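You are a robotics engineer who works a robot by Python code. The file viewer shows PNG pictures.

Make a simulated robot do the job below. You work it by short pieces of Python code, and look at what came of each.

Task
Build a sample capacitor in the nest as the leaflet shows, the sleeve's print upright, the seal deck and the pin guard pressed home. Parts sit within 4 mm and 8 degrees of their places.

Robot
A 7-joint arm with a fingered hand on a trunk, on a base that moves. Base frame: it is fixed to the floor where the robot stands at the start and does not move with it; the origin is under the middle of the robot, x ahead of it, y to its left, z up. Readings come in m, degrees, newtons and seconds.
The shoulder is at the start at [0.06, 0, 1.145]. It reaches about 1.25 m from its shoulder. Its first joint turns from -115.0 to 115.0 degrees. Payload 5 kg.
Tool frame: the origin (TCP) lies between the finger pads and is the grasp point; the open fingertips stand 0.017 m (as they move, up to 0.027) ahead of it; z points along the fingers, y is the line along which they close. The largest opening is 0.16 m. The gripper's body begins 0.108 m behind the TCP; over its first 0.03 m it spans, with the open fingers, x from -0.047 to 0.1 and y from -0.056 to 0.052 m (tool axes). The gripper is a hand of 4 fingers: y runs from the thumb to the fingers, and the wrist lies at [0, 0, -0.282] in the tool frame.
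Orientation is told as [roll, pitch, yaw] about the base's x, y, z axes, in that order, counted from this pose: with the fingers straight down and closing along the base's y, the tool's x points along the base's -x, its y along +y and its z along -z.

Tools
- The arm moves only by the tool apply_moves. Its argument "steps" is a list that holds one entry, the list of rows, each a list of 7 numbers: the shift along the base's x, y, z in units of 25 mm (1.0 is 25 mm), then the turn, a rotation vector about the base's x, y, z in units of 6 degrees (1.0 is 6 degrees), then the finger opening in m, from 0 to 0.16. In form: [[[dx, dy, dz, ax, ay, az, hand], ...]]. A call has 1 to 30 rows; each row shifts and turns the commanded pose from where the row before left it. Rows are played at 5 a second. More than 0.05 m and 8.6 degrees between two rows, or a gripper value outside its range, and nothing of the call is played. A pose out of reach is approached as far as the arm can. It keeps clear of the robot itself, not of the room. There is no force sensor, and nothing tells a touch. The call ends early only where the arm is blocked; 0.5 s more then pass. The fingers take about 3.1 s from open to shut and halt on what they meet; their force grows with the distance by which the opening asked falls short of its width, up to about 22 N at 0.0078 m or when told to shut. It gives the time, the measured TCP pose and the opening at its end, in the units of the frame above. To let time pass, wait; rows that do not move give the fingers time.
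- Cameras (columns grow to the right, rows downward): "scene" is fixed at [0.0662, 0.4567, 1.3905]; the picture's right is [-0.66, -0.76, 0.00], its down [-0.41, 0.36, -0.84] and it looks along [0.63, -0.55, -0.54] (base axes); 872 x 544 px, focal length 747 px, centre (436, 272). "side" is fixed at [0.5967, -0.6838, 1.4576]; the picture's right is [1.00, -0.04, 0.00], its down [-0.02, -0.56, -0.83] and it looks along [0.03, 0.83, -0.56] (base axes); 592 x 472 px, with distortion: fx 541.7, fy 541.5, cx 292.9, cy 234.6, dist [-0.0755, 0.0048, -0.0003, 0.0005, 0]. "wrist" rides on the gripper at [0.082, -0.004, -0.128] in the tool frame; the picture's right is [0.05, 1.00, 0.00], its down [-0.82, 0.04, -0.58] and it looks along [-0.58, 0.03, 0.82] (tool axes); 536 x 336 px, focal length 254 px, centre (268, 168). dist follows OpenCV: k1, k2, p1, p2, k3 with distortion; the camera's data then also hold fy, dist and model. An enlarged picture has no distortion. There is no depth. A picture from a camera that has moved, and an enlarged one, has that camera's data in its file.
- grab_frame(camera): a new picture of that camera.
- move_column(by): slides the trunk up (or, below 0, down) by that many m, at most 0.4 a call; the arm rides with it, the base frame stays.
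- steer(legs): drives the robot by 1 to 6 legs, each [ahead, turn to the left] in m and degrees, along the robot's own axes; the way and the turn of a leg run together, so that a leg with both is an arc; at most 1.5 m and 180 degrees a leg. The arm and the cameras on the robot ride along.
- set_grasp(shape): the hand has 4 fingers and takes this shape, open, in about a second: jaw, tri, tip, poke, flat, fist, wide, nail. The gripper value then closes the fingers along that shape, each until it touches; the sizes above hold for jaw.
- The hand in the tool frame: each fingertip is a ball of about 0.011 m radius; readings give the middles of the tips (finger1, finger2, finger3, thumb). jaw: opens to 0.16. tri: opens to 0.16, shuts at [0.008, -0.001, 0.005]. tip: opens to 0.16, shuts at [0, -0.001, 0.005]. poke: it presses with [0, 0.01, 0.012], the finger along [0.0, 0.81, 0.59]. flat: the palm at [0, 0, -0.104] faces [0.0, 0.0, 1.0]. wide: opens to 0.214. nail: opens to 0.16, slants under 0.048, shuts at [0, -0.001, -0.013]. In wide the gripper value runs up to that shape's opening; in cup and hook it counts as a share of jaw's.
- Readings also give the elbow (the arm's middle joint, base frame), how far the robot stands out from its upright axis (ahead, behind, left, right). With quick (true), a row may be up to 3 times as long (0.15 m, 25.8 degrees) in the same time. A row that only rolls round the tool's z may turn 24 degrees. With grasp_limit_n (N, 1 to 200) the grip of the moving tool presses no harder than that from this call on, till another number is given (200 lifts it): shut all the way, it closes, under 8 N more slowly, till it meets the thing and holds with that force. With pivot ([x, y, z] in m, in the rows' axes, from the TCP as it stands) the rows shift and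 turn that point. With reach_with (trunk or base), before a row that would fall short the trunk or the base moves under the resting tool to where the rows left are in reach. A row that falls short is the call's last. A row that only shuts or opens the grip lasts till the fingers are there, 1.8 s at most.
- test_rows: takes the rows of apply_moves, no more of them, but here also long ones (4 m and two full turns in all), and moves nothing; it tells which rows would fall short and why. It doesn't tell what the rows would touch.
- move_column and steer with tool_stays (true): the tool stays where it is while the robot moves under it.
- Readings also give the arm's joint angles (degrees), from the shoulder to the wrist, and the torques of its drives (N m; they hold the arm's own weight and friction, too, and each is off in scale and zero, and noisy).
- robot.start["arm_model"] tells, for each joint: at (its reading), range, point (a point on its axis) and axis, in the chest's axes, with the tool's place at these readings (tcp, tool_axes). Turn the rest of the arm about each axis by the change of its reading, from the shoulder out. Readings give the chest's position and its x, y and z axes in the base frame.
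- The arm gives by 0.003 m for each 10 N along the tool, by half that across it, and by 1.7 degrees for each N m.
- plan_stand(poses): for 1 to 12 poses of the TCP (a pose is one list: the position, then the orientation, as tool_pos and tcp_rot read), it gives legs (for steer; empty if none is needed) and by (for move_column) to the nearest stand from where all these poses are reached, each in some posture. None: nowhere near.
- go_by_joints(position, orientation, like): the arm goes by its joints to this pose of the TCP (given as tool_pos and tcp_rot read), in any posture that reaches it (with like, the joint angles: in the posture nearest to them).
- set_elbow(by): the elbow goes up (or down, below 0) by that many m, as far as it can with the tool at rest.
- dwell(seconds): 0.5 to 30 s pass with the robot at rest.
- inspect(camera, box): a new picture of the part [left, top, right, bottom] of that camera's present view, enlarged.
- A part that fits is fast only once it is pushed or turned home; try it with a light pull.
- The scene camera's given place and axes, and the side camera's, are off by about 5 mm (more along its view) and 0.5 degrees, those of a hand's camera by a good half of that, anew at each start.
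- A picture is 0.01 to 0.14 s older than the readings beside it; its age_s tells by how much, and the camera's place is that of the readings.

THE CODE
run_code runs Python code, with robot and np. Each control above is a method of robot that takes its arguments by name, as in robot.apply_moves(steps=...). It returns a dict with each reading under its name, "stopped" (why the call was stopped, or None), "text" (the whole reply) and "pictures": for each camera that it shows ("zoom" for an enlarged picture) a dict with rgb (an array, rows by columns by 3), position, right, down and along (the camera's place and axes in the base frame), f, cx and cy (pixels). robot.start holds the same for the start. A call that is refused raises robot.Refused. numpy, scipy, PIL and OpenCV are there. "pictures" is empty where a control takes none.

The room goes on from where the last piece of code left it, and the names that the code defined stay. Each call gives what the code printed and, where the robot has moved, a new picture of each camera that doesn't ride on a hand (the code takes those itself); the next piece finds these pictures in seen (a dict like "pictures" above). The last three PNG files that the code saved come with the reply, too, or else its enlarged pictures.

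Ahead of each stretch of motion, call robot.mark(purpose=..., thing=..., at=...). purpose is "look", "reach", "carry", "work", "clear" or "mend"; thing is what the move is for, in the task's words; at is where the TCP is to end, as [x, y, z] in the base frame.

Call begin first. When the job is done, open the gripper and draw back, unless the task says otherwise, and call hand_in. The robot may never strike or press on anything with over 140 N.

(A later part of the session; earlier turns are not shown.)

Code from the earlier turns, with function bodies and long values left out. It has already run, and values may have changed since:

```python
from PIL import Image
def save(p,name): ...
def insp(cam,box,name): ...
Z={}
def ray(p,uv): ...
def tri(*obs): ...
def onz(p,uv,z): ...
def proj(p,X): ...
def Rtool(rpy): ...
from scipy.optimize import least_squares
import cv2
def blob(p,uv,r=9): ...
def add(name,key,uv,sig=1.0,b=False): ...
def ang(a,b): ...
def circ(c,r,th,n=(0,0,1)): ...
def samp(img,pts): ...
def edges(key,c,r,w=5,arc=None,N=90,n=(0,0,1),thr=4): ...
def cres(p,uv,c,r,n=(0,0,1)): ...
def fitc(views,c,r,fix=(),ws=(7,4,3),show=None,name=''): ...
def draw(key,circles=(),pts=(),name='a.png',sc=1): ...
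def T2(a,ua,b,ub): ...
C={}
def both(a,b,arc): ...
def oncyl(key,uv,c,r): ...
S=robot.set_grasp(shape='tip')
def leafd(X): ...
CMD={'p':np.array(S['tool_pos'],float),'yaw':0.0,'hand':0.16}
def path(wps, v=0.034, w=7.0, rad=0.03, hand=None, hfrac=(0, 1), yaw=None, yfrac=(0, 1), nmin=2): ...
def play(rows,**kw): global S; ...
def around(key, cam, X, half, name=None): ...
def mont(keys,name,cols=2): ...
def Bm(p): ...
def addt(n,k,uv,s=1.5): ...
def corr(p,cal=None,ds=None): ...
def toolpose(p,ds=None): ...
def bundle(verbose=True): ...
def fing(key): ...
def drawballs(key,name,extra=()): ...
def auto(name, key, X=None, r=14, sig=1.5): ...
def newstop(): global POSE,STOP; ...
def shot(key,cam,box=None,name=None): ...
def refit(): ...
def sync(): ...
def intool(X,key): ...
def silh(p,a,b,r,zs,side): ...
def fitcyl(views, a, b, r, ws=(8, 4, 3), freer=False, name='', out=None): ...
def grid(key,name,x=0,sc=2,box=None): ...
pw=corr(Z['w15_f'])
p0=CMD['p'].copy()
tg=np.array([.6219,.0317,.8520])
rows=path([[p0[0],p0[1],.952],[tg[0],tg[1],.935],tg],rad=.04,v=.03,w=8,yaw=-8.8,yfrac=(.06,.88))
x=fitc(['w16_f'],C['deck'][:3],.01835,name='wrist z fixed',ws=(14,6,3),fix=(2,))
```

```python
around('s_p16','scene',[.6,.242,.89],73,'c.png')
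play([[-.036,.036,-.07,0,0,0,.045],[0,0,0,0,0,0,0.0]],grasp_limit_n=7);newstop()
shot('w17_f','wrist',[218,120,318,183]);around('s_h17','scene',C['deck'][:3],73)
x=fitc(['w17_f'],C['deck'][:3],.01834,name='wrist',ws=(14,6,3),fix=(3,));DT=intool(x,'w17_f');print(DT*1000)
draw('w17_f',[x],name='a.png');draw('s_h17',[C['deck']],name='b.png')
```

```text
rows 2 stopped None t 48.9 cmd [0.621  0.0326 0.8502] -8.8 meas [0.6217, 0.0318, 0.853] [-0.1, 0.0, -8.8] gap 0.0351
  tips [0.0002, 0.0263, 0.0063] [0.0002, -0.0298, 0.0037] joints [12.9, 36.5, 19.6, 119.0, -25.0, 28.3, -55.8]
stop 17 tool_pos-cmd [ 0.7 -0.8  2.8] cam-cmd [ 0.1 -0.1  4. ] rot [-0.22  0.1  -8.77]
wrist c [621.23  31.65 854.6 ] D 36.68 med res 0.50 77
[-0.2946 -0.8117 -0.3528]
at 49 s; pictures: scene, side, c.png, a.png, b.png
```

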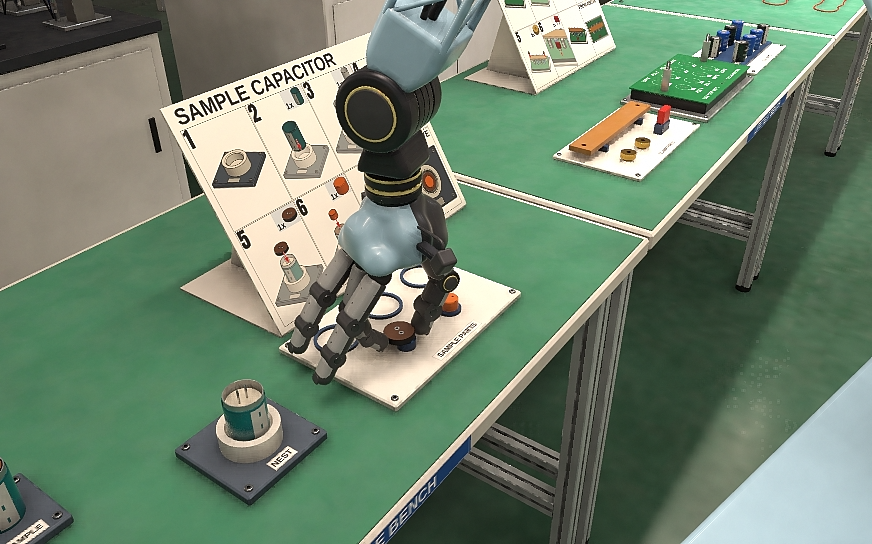

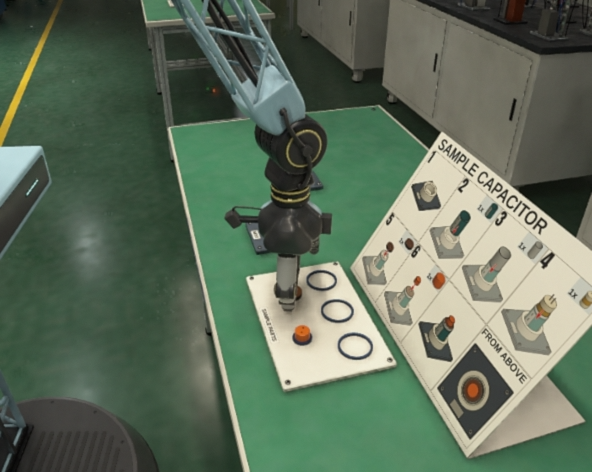

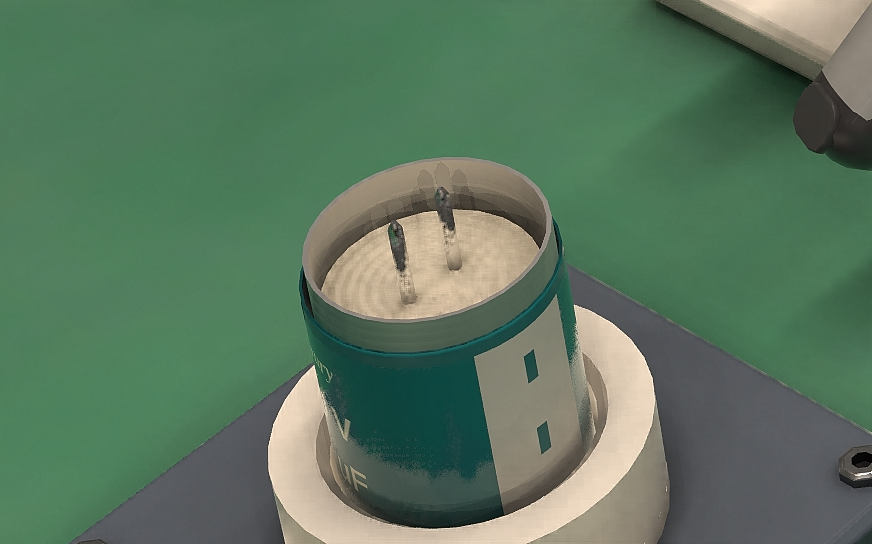

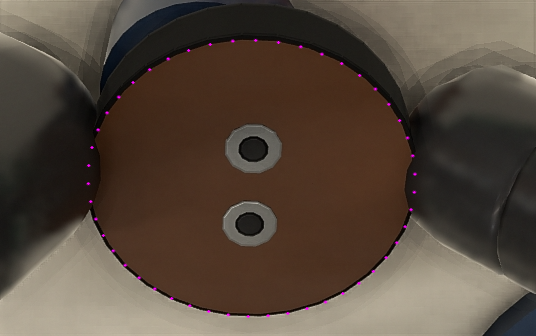

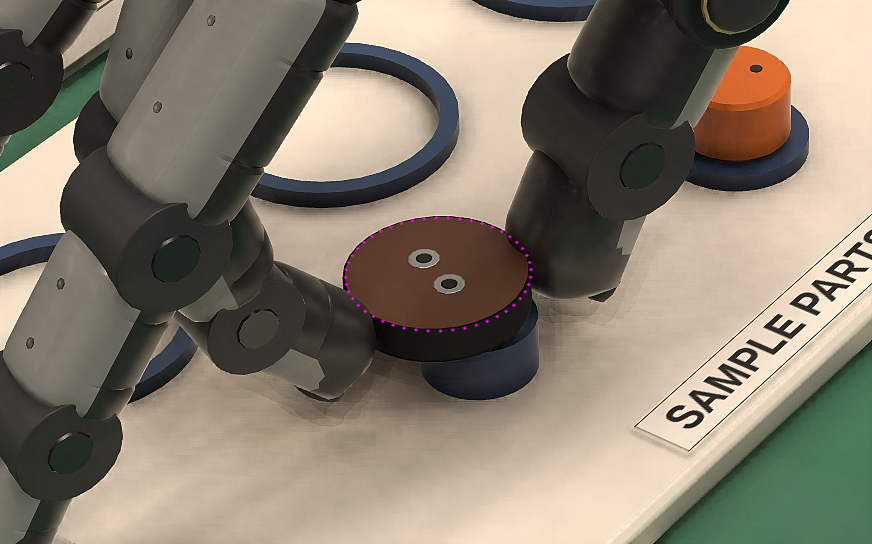

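```python
pa=T2('s_p16',(394,222),'d_h15',(289.7,202.5));pb=T2('s_p16',(441,188),'d_h15',(297.3,218.7));print(pa,pb,(pa+pb)/2,np.degrees(np.arctan2(*(pa-pb)[[1,0]])),np.linalg.norm(pa-pb))
print('base',T2('s_p16',(409,299.5),'d_h15',(290,245.5)))
C['can2']=fitc(['d_h15','s_p16'],[.5998,.242,.898],.0195,name='can in nest',ws=(6,4,3))
pw=corr(Z['w17_f']);H=[intool(onz(pw,u,x[2]),'w17_f') for u in[(254,149.5),(250,224.5)]];print(np.array(H)*1000,np.degrees(np.arctan2(*(H[0]-H[1])[[1,0]])))
PIN=(pa+pb)/2;PINA=np.degrees(np.arctan2(*(pa-pb)[[1,0]]))
```

```text
[0.5979 0.2478 0.9056] [0.6003 0.238  0.9053] [0.5991 0.2429 0.9055] 103.92098682721614 0.010183086830306016
base [0.5977 0.2479 0.889 ]
can in nest c [599.55 242.29 897.94] D 39.69 med res 0.29 174
[[ 4.7489 -0.786  -0.3443]
 [-5.265  -0.7844 -0.3614]] -0.009082536920268329
at 49 s; pictures: none, as the robot has not moved
```

```python
robot.mark(purpose='carry',thing='seal deck',at=[.5985,.2423,.911])
p0=CMD['p'].copy();tg=np.array([.5980,.2431,.9195])
rows=path([[p0[0],p0[1],.945],[tg[0],tg[1],.95],tg],rad=.04,v=.03,w=8.3,yaw=103.8,yfrac=(.08,.96))
print(len(rows),robot.test_rows(steps=[rows])['text'])
play(rows);newstop()
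shot('w18_f','wrist',[208,110,328,185]);around('s_h18','scene',[.6,.242,.905],73);around('d_h18','side',[.6,.242,.91],49)
t,R=toolpose(Z['w18_f']);g=t+R@DT
top=fitc(['d_h18',('s_h18',[(-170,10),(100,180)])],g,.01834,name='top',ws=(10,6,3));print(intool(top,'w18_f')*1000)
for k,n in(('d_h18','a.png'),('w18_f','b.png'),('s_h18','c.png')): draw(k,[top,C['can2']],[pa,pb],name=n)
```

```text
22 every row is in reach
fingertips at the last pose, as now bent (base frame): [[0.498, 0.186, 0.925], [0.573, 0.236, 0.916], [0.482, 0.244, 0.927], [0.627, 0.249, 0.918]]
rows 22 stopped None t 53.8 cmd [0.598  0.2431 0.9195] 103.8 meas [0.599, 0.2416, 0.9218] [0.0, -0.1, 103.8] gap 0.0351
  tips [0.0002, 0.0263, 0.0063] [0.0002, -0.0298, 0.0037] joints [14.8, 41.5, 50.5, 114.4, -45.1, 46.0, -131.5]
stop 18 tool_pos-cmd [ 1.  -1.5  2.3] cam-cmd [ 1.1 -0.5  1.9] rot [ -0.2   -0.07 103.9 ]
top c [598.17 242.71 922.68] D 36.60 med res 0.43 129
[-0.341   0.8781 -1.2925]
at 54 s; pictures: scene, side, a.png, b.png, c.png
```

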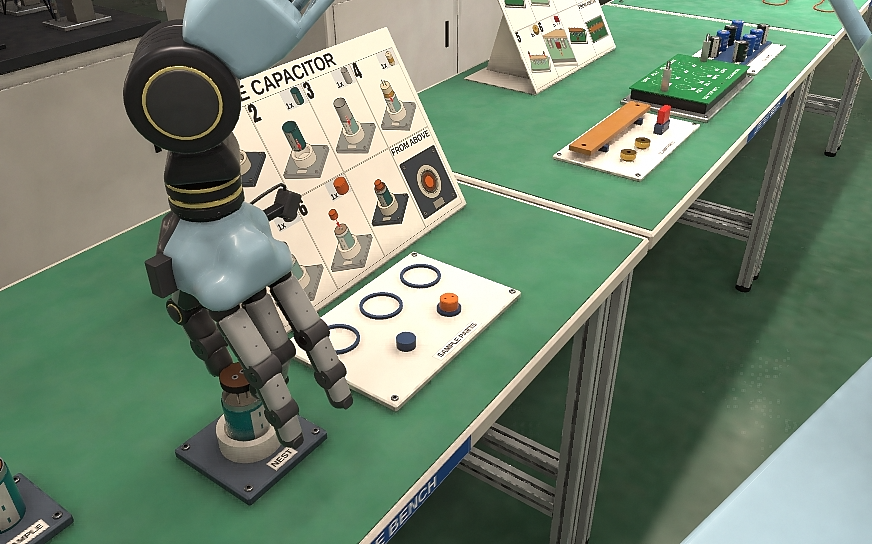

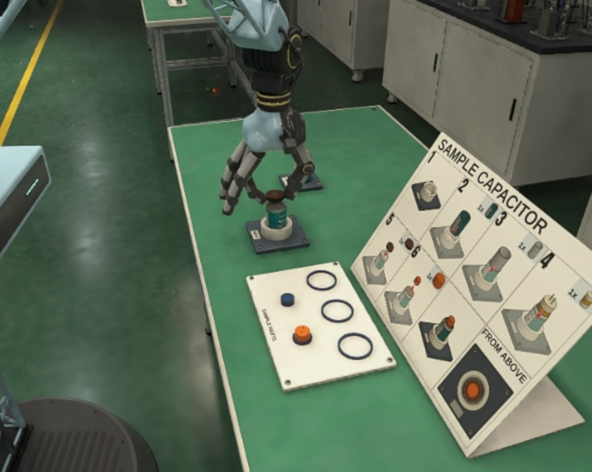

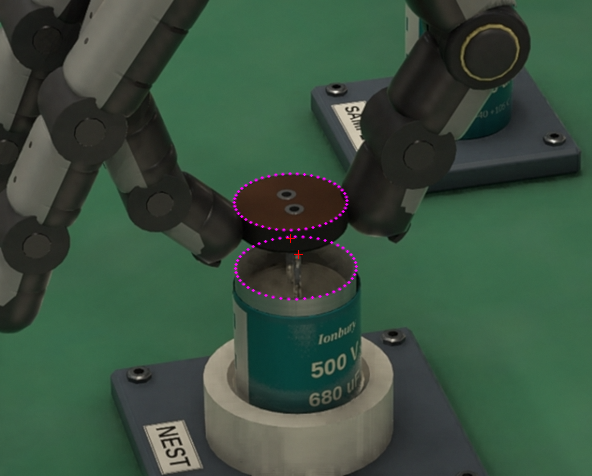

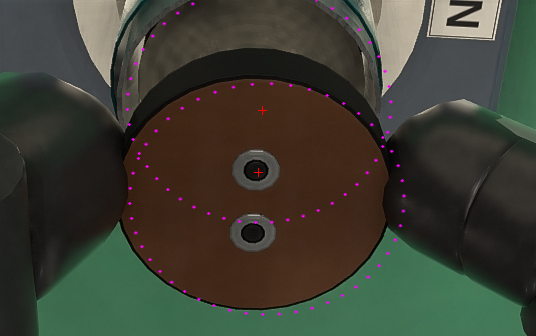

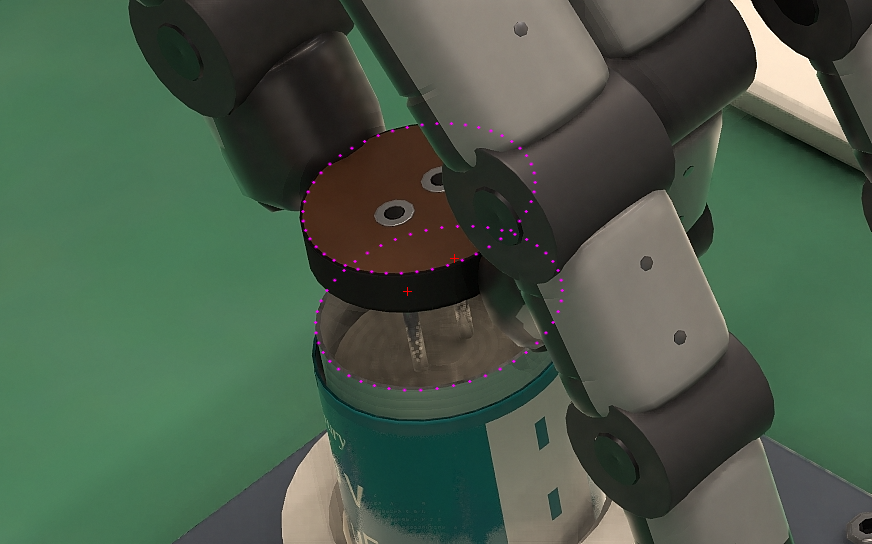

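```python
def fitcn(views,c,r,n=(0,0,1),ws=(5,3,3),name='',fixr=False):
    x=np.r_[np.array(c)*1000,r*1000,np.degrees(n[0]/n[2]),np.degrees(n[1]/n[2])]
    views=[(v,None) if isinstance(v,str) else v for v in views]
    N=lambda x:(np.radians(x[4]),np.radians(x[5]),1)
    for w in ws:
        E=[(corr(Z[k]),edges(k,x[:3]/1000,x[3]/1000,w,arc,N=140,n=N(x))) for k,arc in views]
        f=lambda y:np.concatenate([cres(p,e,y[:3]/1000,y[3]/1000,N(y)) for p,e in E if len(e)]+[[(y[3]-r*1000)*(100 if fixr else 0)]])
        s=least_squares(f,x,loss='cauchy',f_scale=.7);x=s.x
    print(name,'c',np.round(x[:3],2),'D %.2f'%(2*x[3]),'tilt',np.round(x[4:],2),'res %.2f'%np.median(abs(s.fun)),len(s.fun));return x
h1=tri((corr(Z['s_h18']),blob(Z['s_h18'],(394,212),12)+.5),(corr(Z['d_h18']),blob(Z['d_h18'],(286,194),7)+.5));print(h1)
h2=onz(corr(Z['d_h18']),blob(Z['d_h18'],(294,209),7)+.5,h1[0][2]);print(h2,T2('s_h18',(437,179.5),'d_h18',(294,209)))
print('mid',(h1[0]+h2)/2,np.degrees(np.arctan2(*(h1[0]-h2)[[1,0]])),'pins',PIN,PINA)
fitcn(['d_h18',('s_h18',[(-170,10),(130,180)])],top[:3],.01834,name='fixed')
xw=fitcn([('w18_f',[(-70,70),(110,250)])],t+R@DT,.01834,name='wrist',fixr=True,ws=(8,4,3))
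cw=fitc([('w18_f',[(-100,-40),(40,100)])],C['can2'][:3]+[.0015,0,0],.0195,fix=(2,),name='can by wrist',ws=(6,4,3))
print('deck-can by wrist',xw[:3]-cw[:3]*1000,' by fixed',(top-C['can2'])[:3]*1000)
```

```text
(array([0.597 , 0.2477, 0.9227]), [np.float64(0.000201226900360559), np.float64(0.00020122690036063974)])
[0.5994 0.2378 0.9227] [0.5996 0.2384 0.9225]
mid [0.5982 0.2427 0.9227] 103.49712710545651 pins [0.5991 0.2429 0.9055] 103.92098682721614
fixed c [598.17 242.59 922.74] D 36.75 tilt [-0.38  0.3 ] res 0.28 194
wrist c [599.85 242.98 921.97] D 36.68 tilt [-0.73 -0.25] res 0.24 109
can by wrist c [601.26 241.98 897.94] D 38.11 med res 0.34 25
deck-can by wrist [-1.4073  0.9932 24.0337]  by fixed [-1.376   0.424  24.7371]
at 54 s; pictures: none, as the robot has not moved
```

```python
p0=CMD['p'].copy()
play(path([p0+[.0011,.0001,-.0068]],v=.004));newstop()
def deckfit(i,guess,r=.01834):
    around(f's_h{i}','scene',[.6,.242,.905],73);around(f'd_h{i}','side',[.6,.242,.905],49);shot(f'w{i}_f','wrist',[208,110,328,185])
    top=fitc([f'd_h{i}',(f's_h{i}',[(-170,10),(130,180)])],guess,r,name='top',ws=(10,6,3))
    for k,n in((f'd_h{i}','a.png'),(f'w{i}_f','b.png'),(f's_h{i}','c.png')): draw(k,[top] if k[0]!='w' else [],name=n)
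    return top
top=deckfit(19,top[:3]+[.0011,0,-.0068]);print((top[:3]-PIN)*1000)
```

```text
rows 2 stopped None t 54.6 cmd [0.5991 0.2432 0.9127] 103.8 meas [0.5993, 0.2417, 0.914] [0.0, -0.1, 103.8] gap 0.0351
  tips [0.0002, 0.0263, 0.0063] [0.0002, -0.0298, 0.0037] joints [14.4, 42.0, 49.9, 114.4, -45.7, 45.5, -131.1]
stop 19 tool_pos-cmd [ 0.2 -1.5  1.3] cam-cmd [ 1.3 -1.4  2.4] rot [ -0.2    0.01 103.87]
top c [599.29 242.38 915.39] D 36.52 med res 0.33 124
[ 0.1626 -0.5082  9.9183]
at 55 s; pictures: scene, side, a.png, b.png, c.png
```

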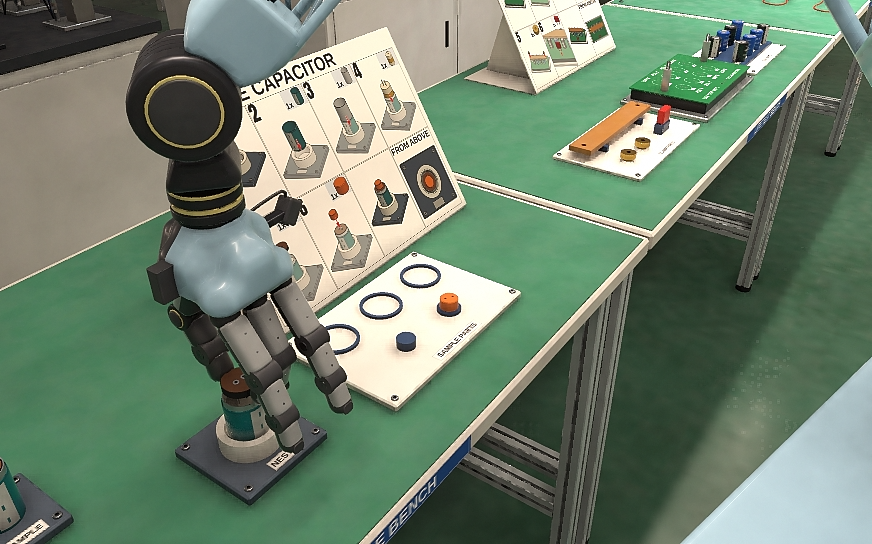

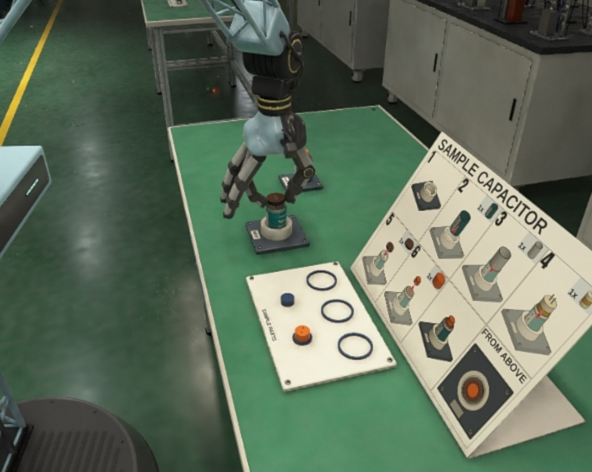

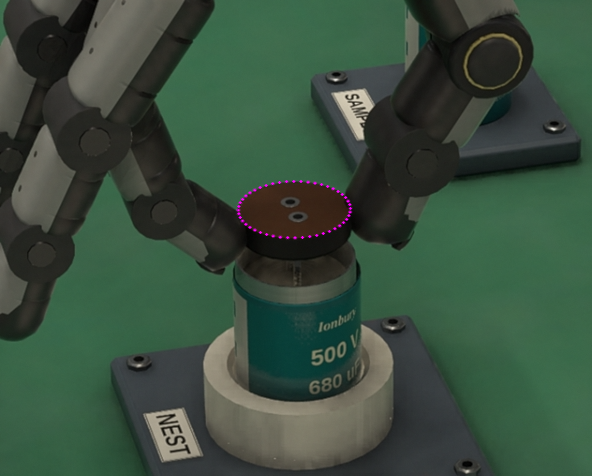

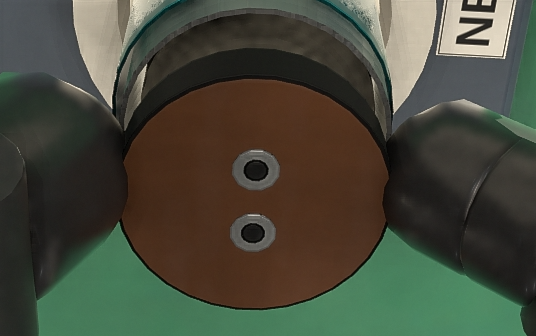

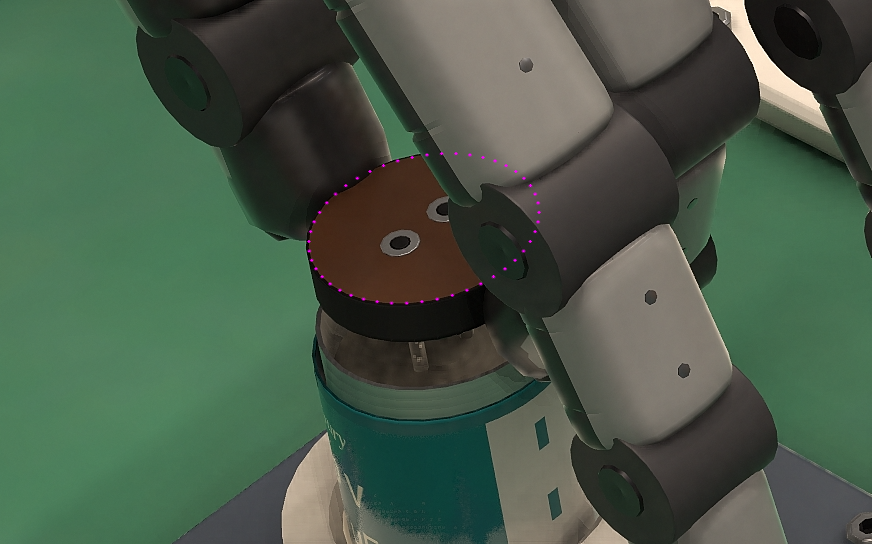

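```python
play([[0,.016,-.06,0,0,0,0],[0,0,-.07,0,0,0,0],[0,0,-.07,0,0,0,0]]);newstop()
top=deckfit(20,top[:3]+[0,.0003,-.005]);print((top[:3]-PIN)*1000)
for i in(18,19,20): print(i,blob(Z[f'w{i}_f'],(256,170),16),blob(Z[f'w{i}_f'],(252,233),16))
```

```text
rows 3 stopped None t 55.4 cmd [0.5991 0.2436 0.9077] 103.8 meas [0.6003, 0.2421, 0.9095] [0.0, -0.1, 103.8] gap 0.0351
  tips [0.0002, 0.0263, 0.0063] [0.0003, -0.0287, 0.0042] joints [14.0, 42.5, 49.4, 114.4, -46.2, 45.1, -130.8]
stop 20 tool_pos-cmd [ 1.2 -1.5  1.8] cam-cmd [ 0.6 -0.2  2.4] rot [ -0.03  -0.09 103.78]
top c [599.59 242.81 909.83] D 36.29 med res 0.38 124
[ 0.4652 -0.0839  4.3548]
18 [255.5957 169.9234] [252.3848 232.6387]
19 [255.5957 169.9234] [252.4005 232.6545]
20 [255.6947 170.0841] [252.5617 232.7559]
at 55 s; pictures: scene, side, a.png, b.png, c.png
```

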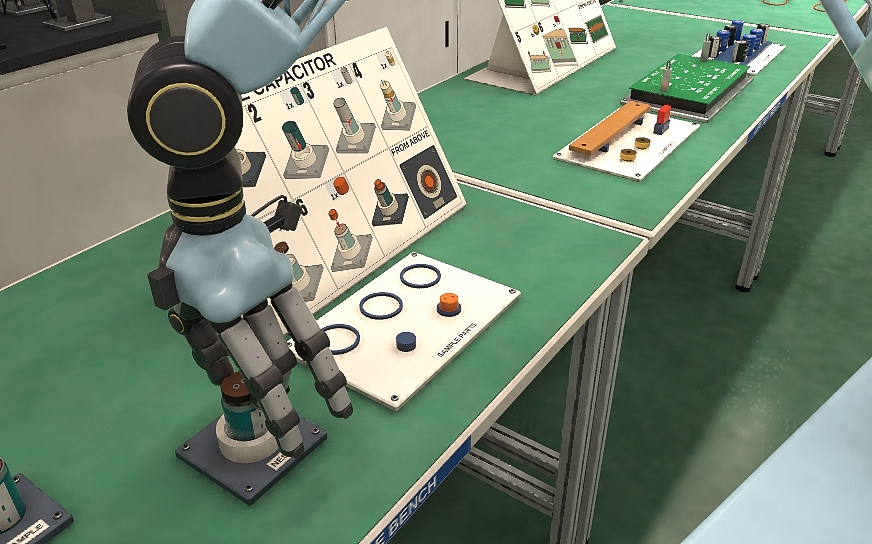

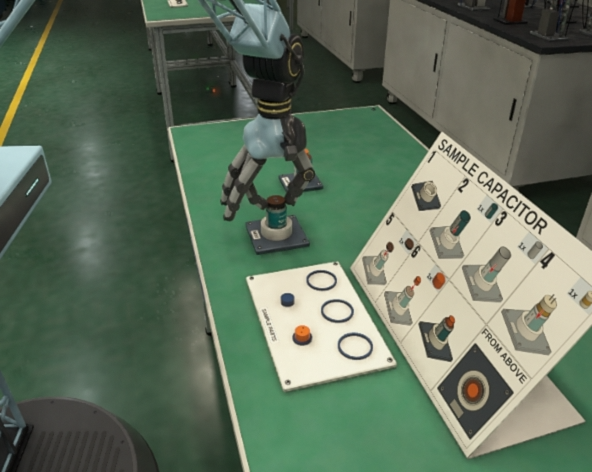

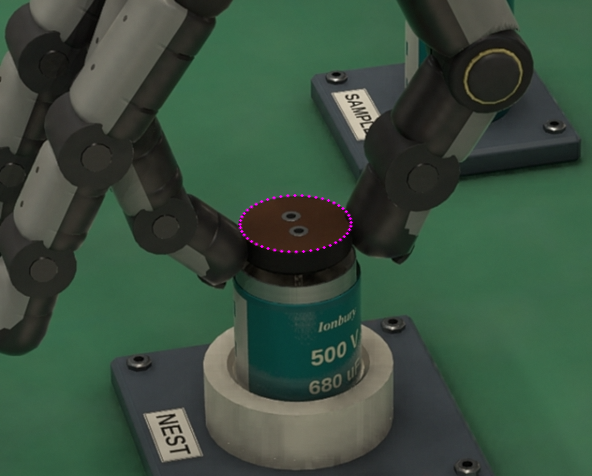

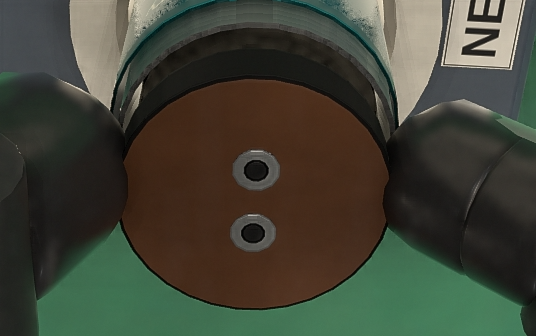

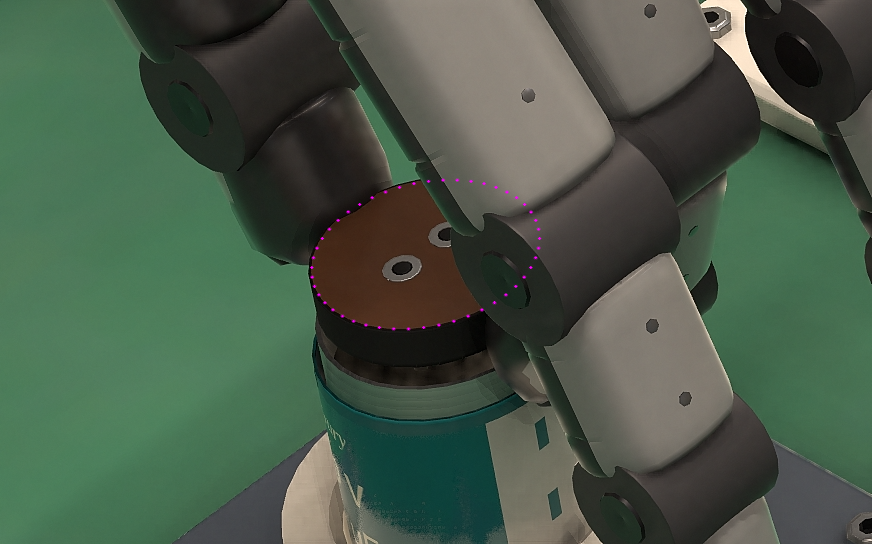

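```python
play([[0,-.008,-.025,0,0,0,0]])
play([[0,0,0,0,0,0,0.043]]);newstop()
i=21
around(f's_h{i}','scene',[.6,.242,.9],73,'c.png');around(f'd_h{i}','side',[.6,.242,.9],49,'a.png');shot(f'w{i}_f','wrist',[208,100,328,175],'b.png')
```

```text
rows 1 stopped None t 55.7 cmd [0.5991 0.2434 0.9071] 103.8 meas [0.6003, 0.2421, 0.9097] [0.0, -0.1, 103.8] gap 0.0351
  tips [0.0002, 0.0263, 0.0063] [0.0003, -0.0287, 0.0042] joints [14.0, 42.5, 49.4, 114.4, -46.2, 45.1, -130.7]
rows 1 stopped None t 57.2 cmd [0.5991 0.2434 0.9071] 103.8 meas [0.6002, 0.2421, 0.9098] [0.0, -0.1, 103.8] gap 0.0425
  tips [0.0006, 0.0311, 0.0063] [0.0002, -0.0347, 0.0048] joints [14.0, 42.5, 49.4, 114.4, -46.2, 45.1, -130.8]
stop 21 tool_pos-cmd [ 1.1 -1.3  2.7] cam-cmd [ 0.5 -0.   3.3] rot [ -0.04  -0.08 103.76]
at 57 s; pictures: scene, side, c.png, a.png, b.png
```

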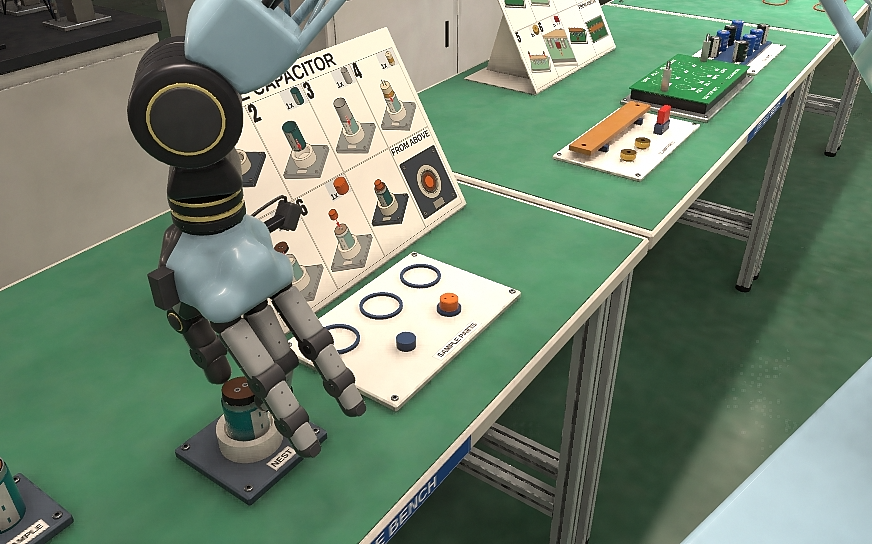

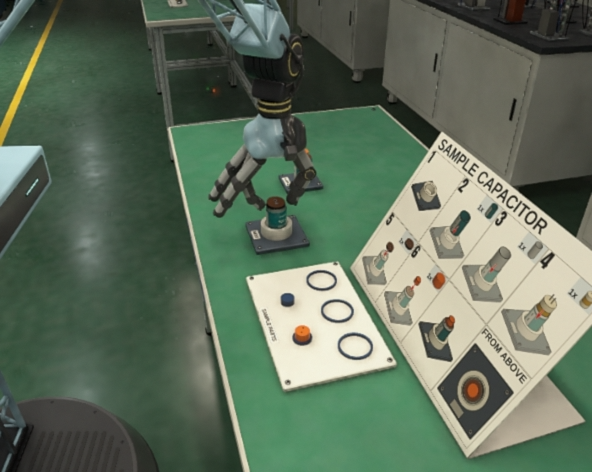

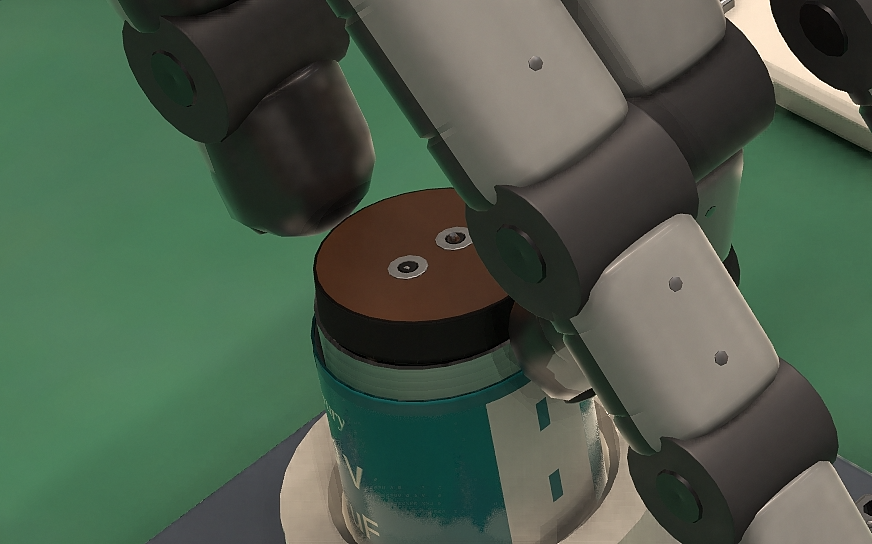

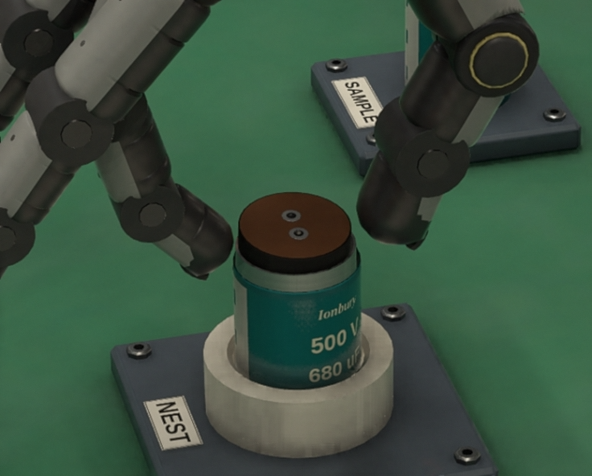

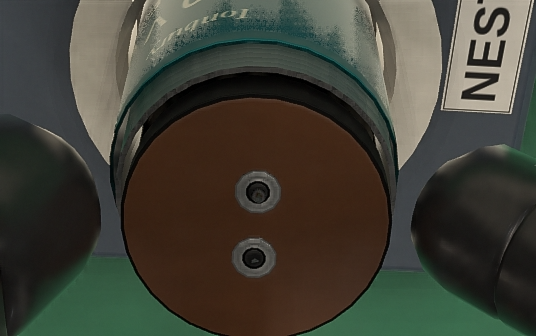

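```python
x=fitcn(['d_h21',('s_h21',[(-200,10)])],[.5996,.2425,.9055],.01834,n=(0,-.12,1),ws=(12,6,3,3),name='deck')
cr=fitc([('d_h21',[(-80,80)]),('s_h21',[(-70,20)])],C['can2'][:3],.0198,name='can rim',ws=(4,3))
print(C['can2'])
def up(key,box,name,sc=4,g=1.8):
    im=np.clip(Z[key]['rgb'][box[1]:box[3],box[0]:box[2]].astype(float)*g,0,255).astype(np.uint8)
    Image.fromarray(cv2.resize(im,None,fx=sc,fy=sc,interpolation=cv2.INTER_CUBIC)).save(name)
up('s_h21',(290,170,560,410),'a.png',3);up('d_h21',(210,170,390,320),'b.png',5)
shot('w21_g','wrist',[198,110,338,198]);up('w21_g',(0,0,536,336),'c.png',2)
```

```text
deck c [599.41 242.31 905.16] D 36.81 tilt [ 3.17 -5.53] res 0.24 213
can rim c [599.85 242.57 897.5 ] D 38.62 med res 0.23 60
[0.5995 0.2423 0.8979 0.0198]
at 57 s; pictures: a.png, b.png, c.png
```

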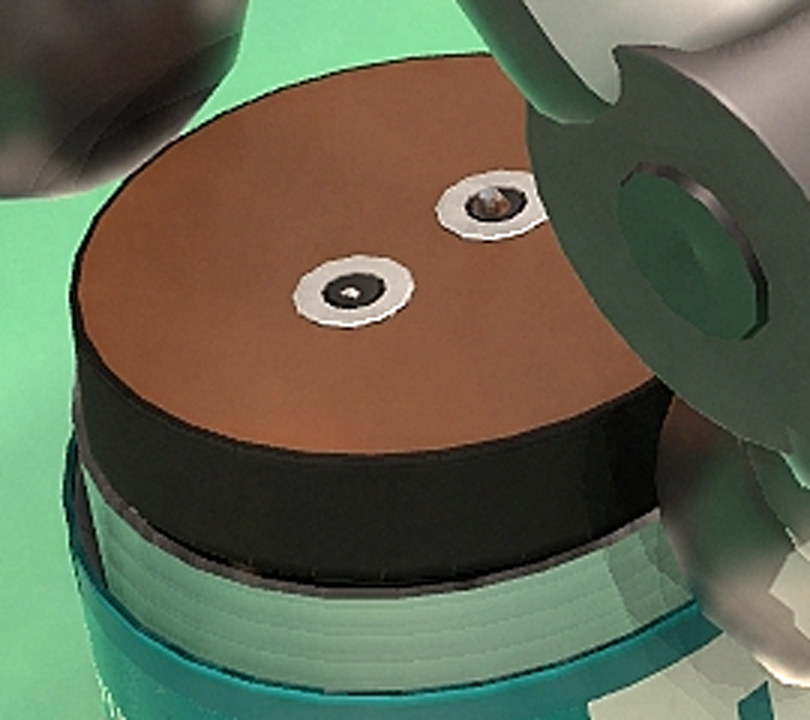

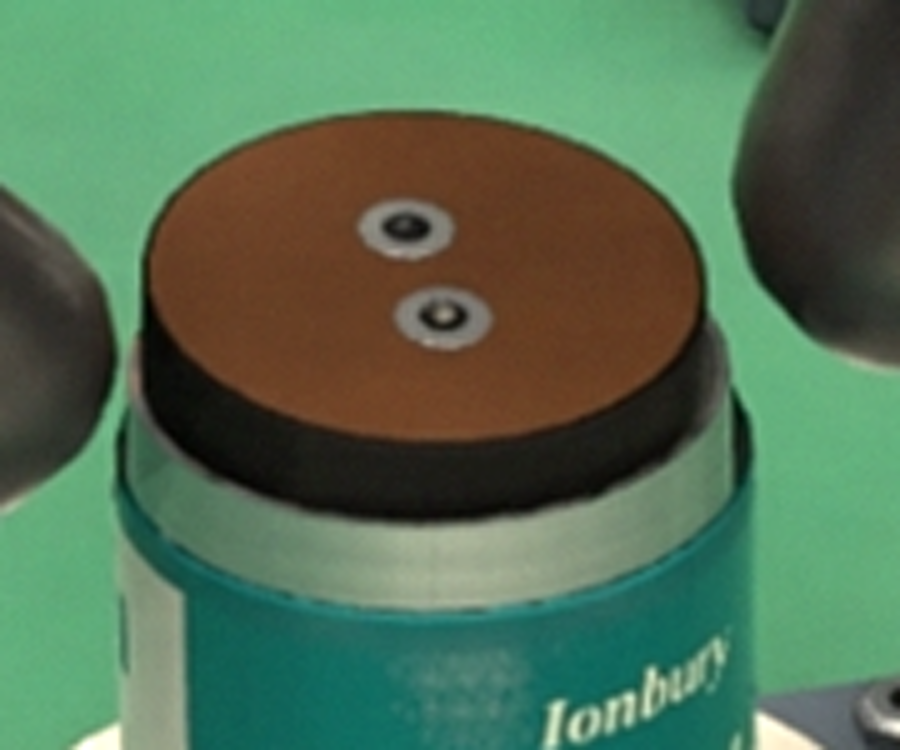

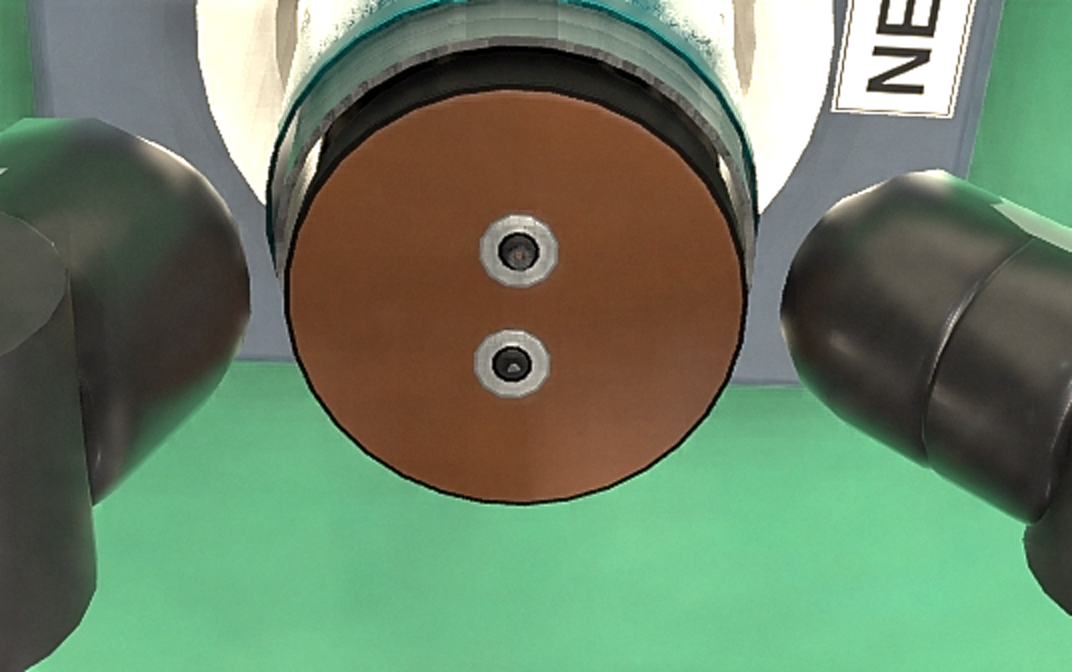

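```python
robot.mark(purpose='work',thing='seal deck',at=[.5985,.243,.9135])
rows=[[0,0,.2,0,0,0,.043],[-.02,.03,.3,0,0,0,.043],[-.032,.05,.2,0,0,0,.034],[0,0,.04,0,0,0,.024],[0,0,0,0,0,0,.014],[0,0,-.03,0,0,0,.004],[0,0,-.08,0,0,0,.004]]
play(rows,grasp_limit_n=200);newstop()
i=22
around(f's_h{i}','scene',[.6,.242,.905],73,'c.png');around(f'd_h{i}','side',[.6,.242,.905],49);shot(f'w{i}_f','wrist',[198,90,338,178])
up(f'd_h{i}',(150,100,450,350),'a.png',3,1.5);up(f'w{i}_f',(0,0,536,336),'b.png',2,1.5)
```

```text
rows 7 stopped None t 60.3 cmd [0.5978 0.2454 0.9228] 103.8 meas [0.5983, 0.2453, 0.9247] [0.0, -0.1, 103.8] gap 0.0047
  tips [0.0002, 0.012, 0.0064] [0.0, -0.0141, 0.004] joints [14.6, 41.3, 50.7, 114.3, -44.8, 46.3, -131.5]
stop 22 tool_pos-cmd [ 0.5 -0.1  1.9] cam-cmd [ 0.6 -0.6  2.1] rot [ -0.08  -0.06 103.85]
at 60 s; pictures: scene, side, c.png, a.png, b.png
```

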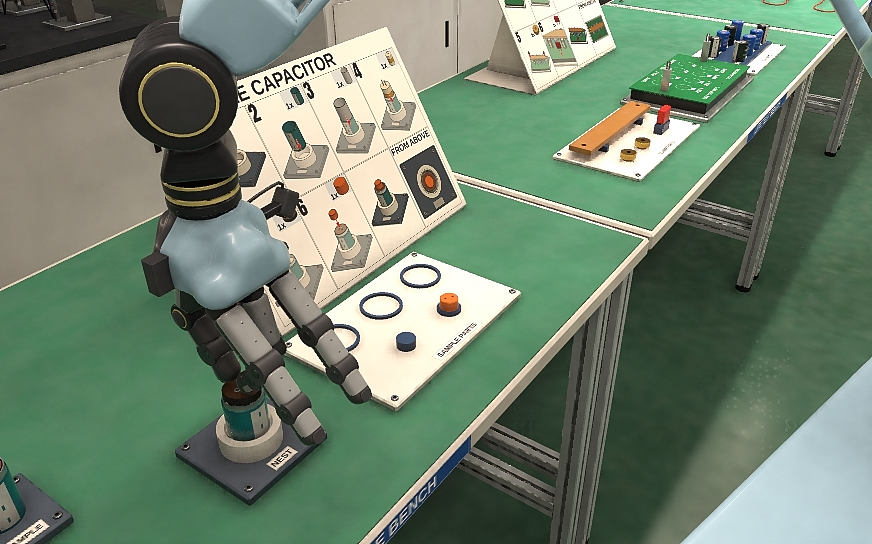

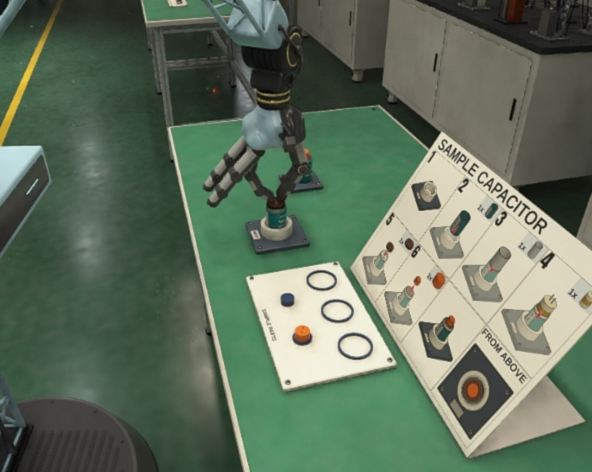

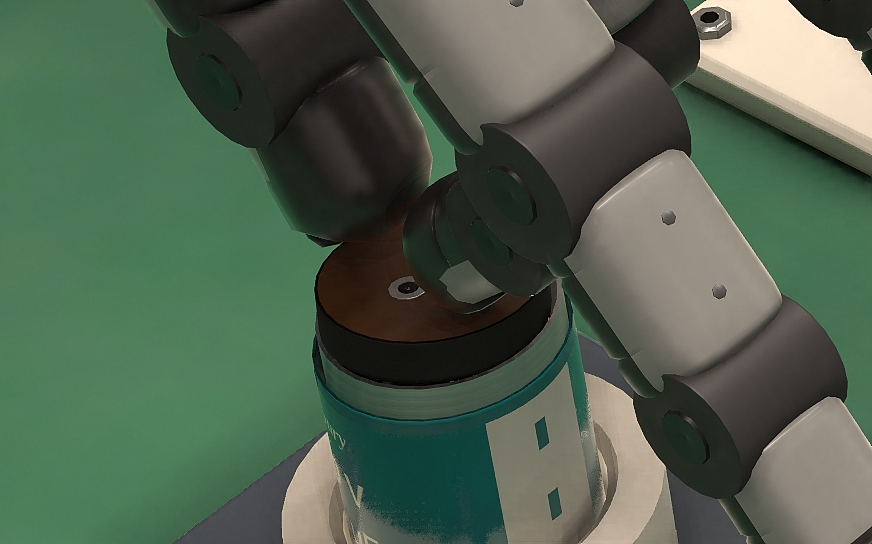

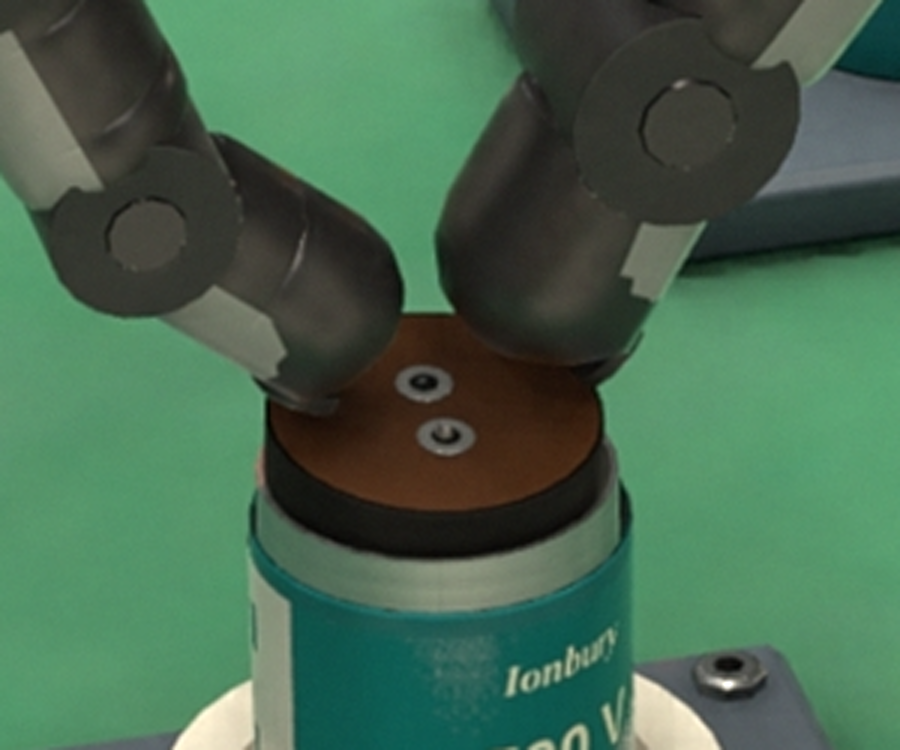

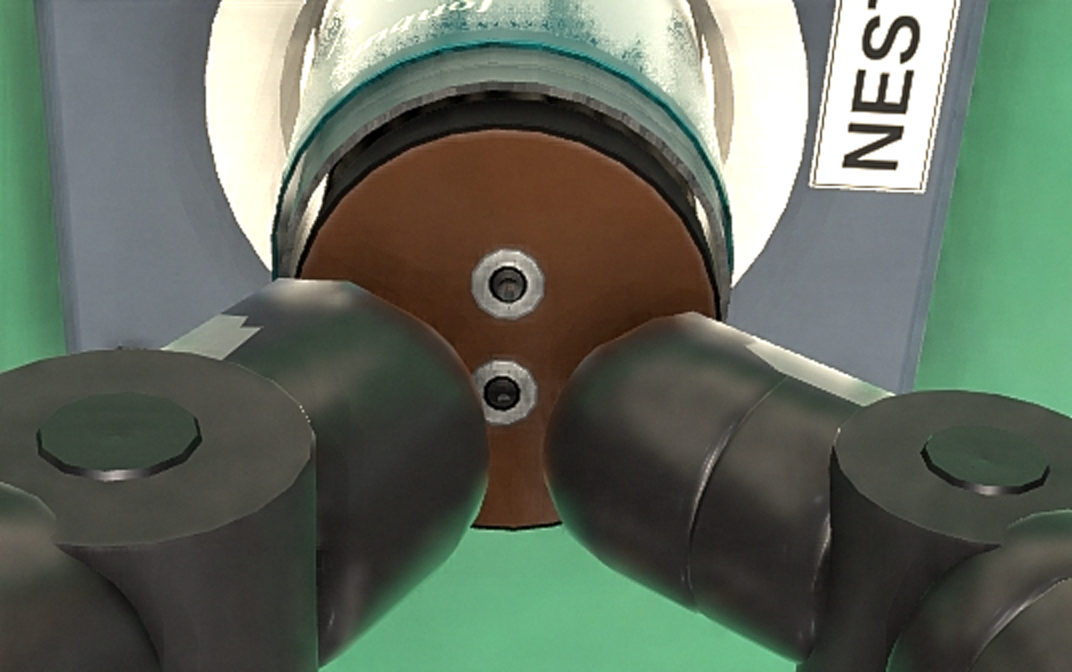

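```python
h=.004
play([[-.036,0,-.09,0,0,0,h],[0,0,-.06,0,0,0,h],[.016,-.04,-.024,0,0,0,h],[.012,-.036,-.02,0,0,0,h]]);newstop();print(S['joint torques'])
def look(i,z=.9):
    around(f's_h{i}','scene',[.6,.242,z],73,'c.png');around(f'd_h{i}','side',[.6,.242,z],49);shot(f'w{i}_f','wrist',[198,90,338,178])
    up(f'd_h{i}',(150,100,450,350),'a.png',3,1.5);up(f'w{i}_f',(0,0,536,336),'b.png',2,1.5)
look(23)
```

```text
rows 4 stopped None t 61.5 cmd [0.5976 0.2435 0.918 ] 103.8 meas [0.5986, 0.2425, 0.9198] [0.0, -0.1, 103.8] gap 0.0041
  tips [0.0002, 0.012, 0.0064] [0.0, -0.0141, 0.004] joints [14.5, 41.6, 50.3, 114.5, -45.2, 45.8, -131.3]
stop 23 tool_pos-cmd [ 1.  -1.   1.8] cam-cmd [ 0.7 -0.3  1.4] rot [ -0.08  -0.   103.87]
[1.3, -24.03, 10.45, -10.65, -0.01, 0.25, 0.04]
at 62 s; pictures: scene, side, c.png, a.png, b.png
```

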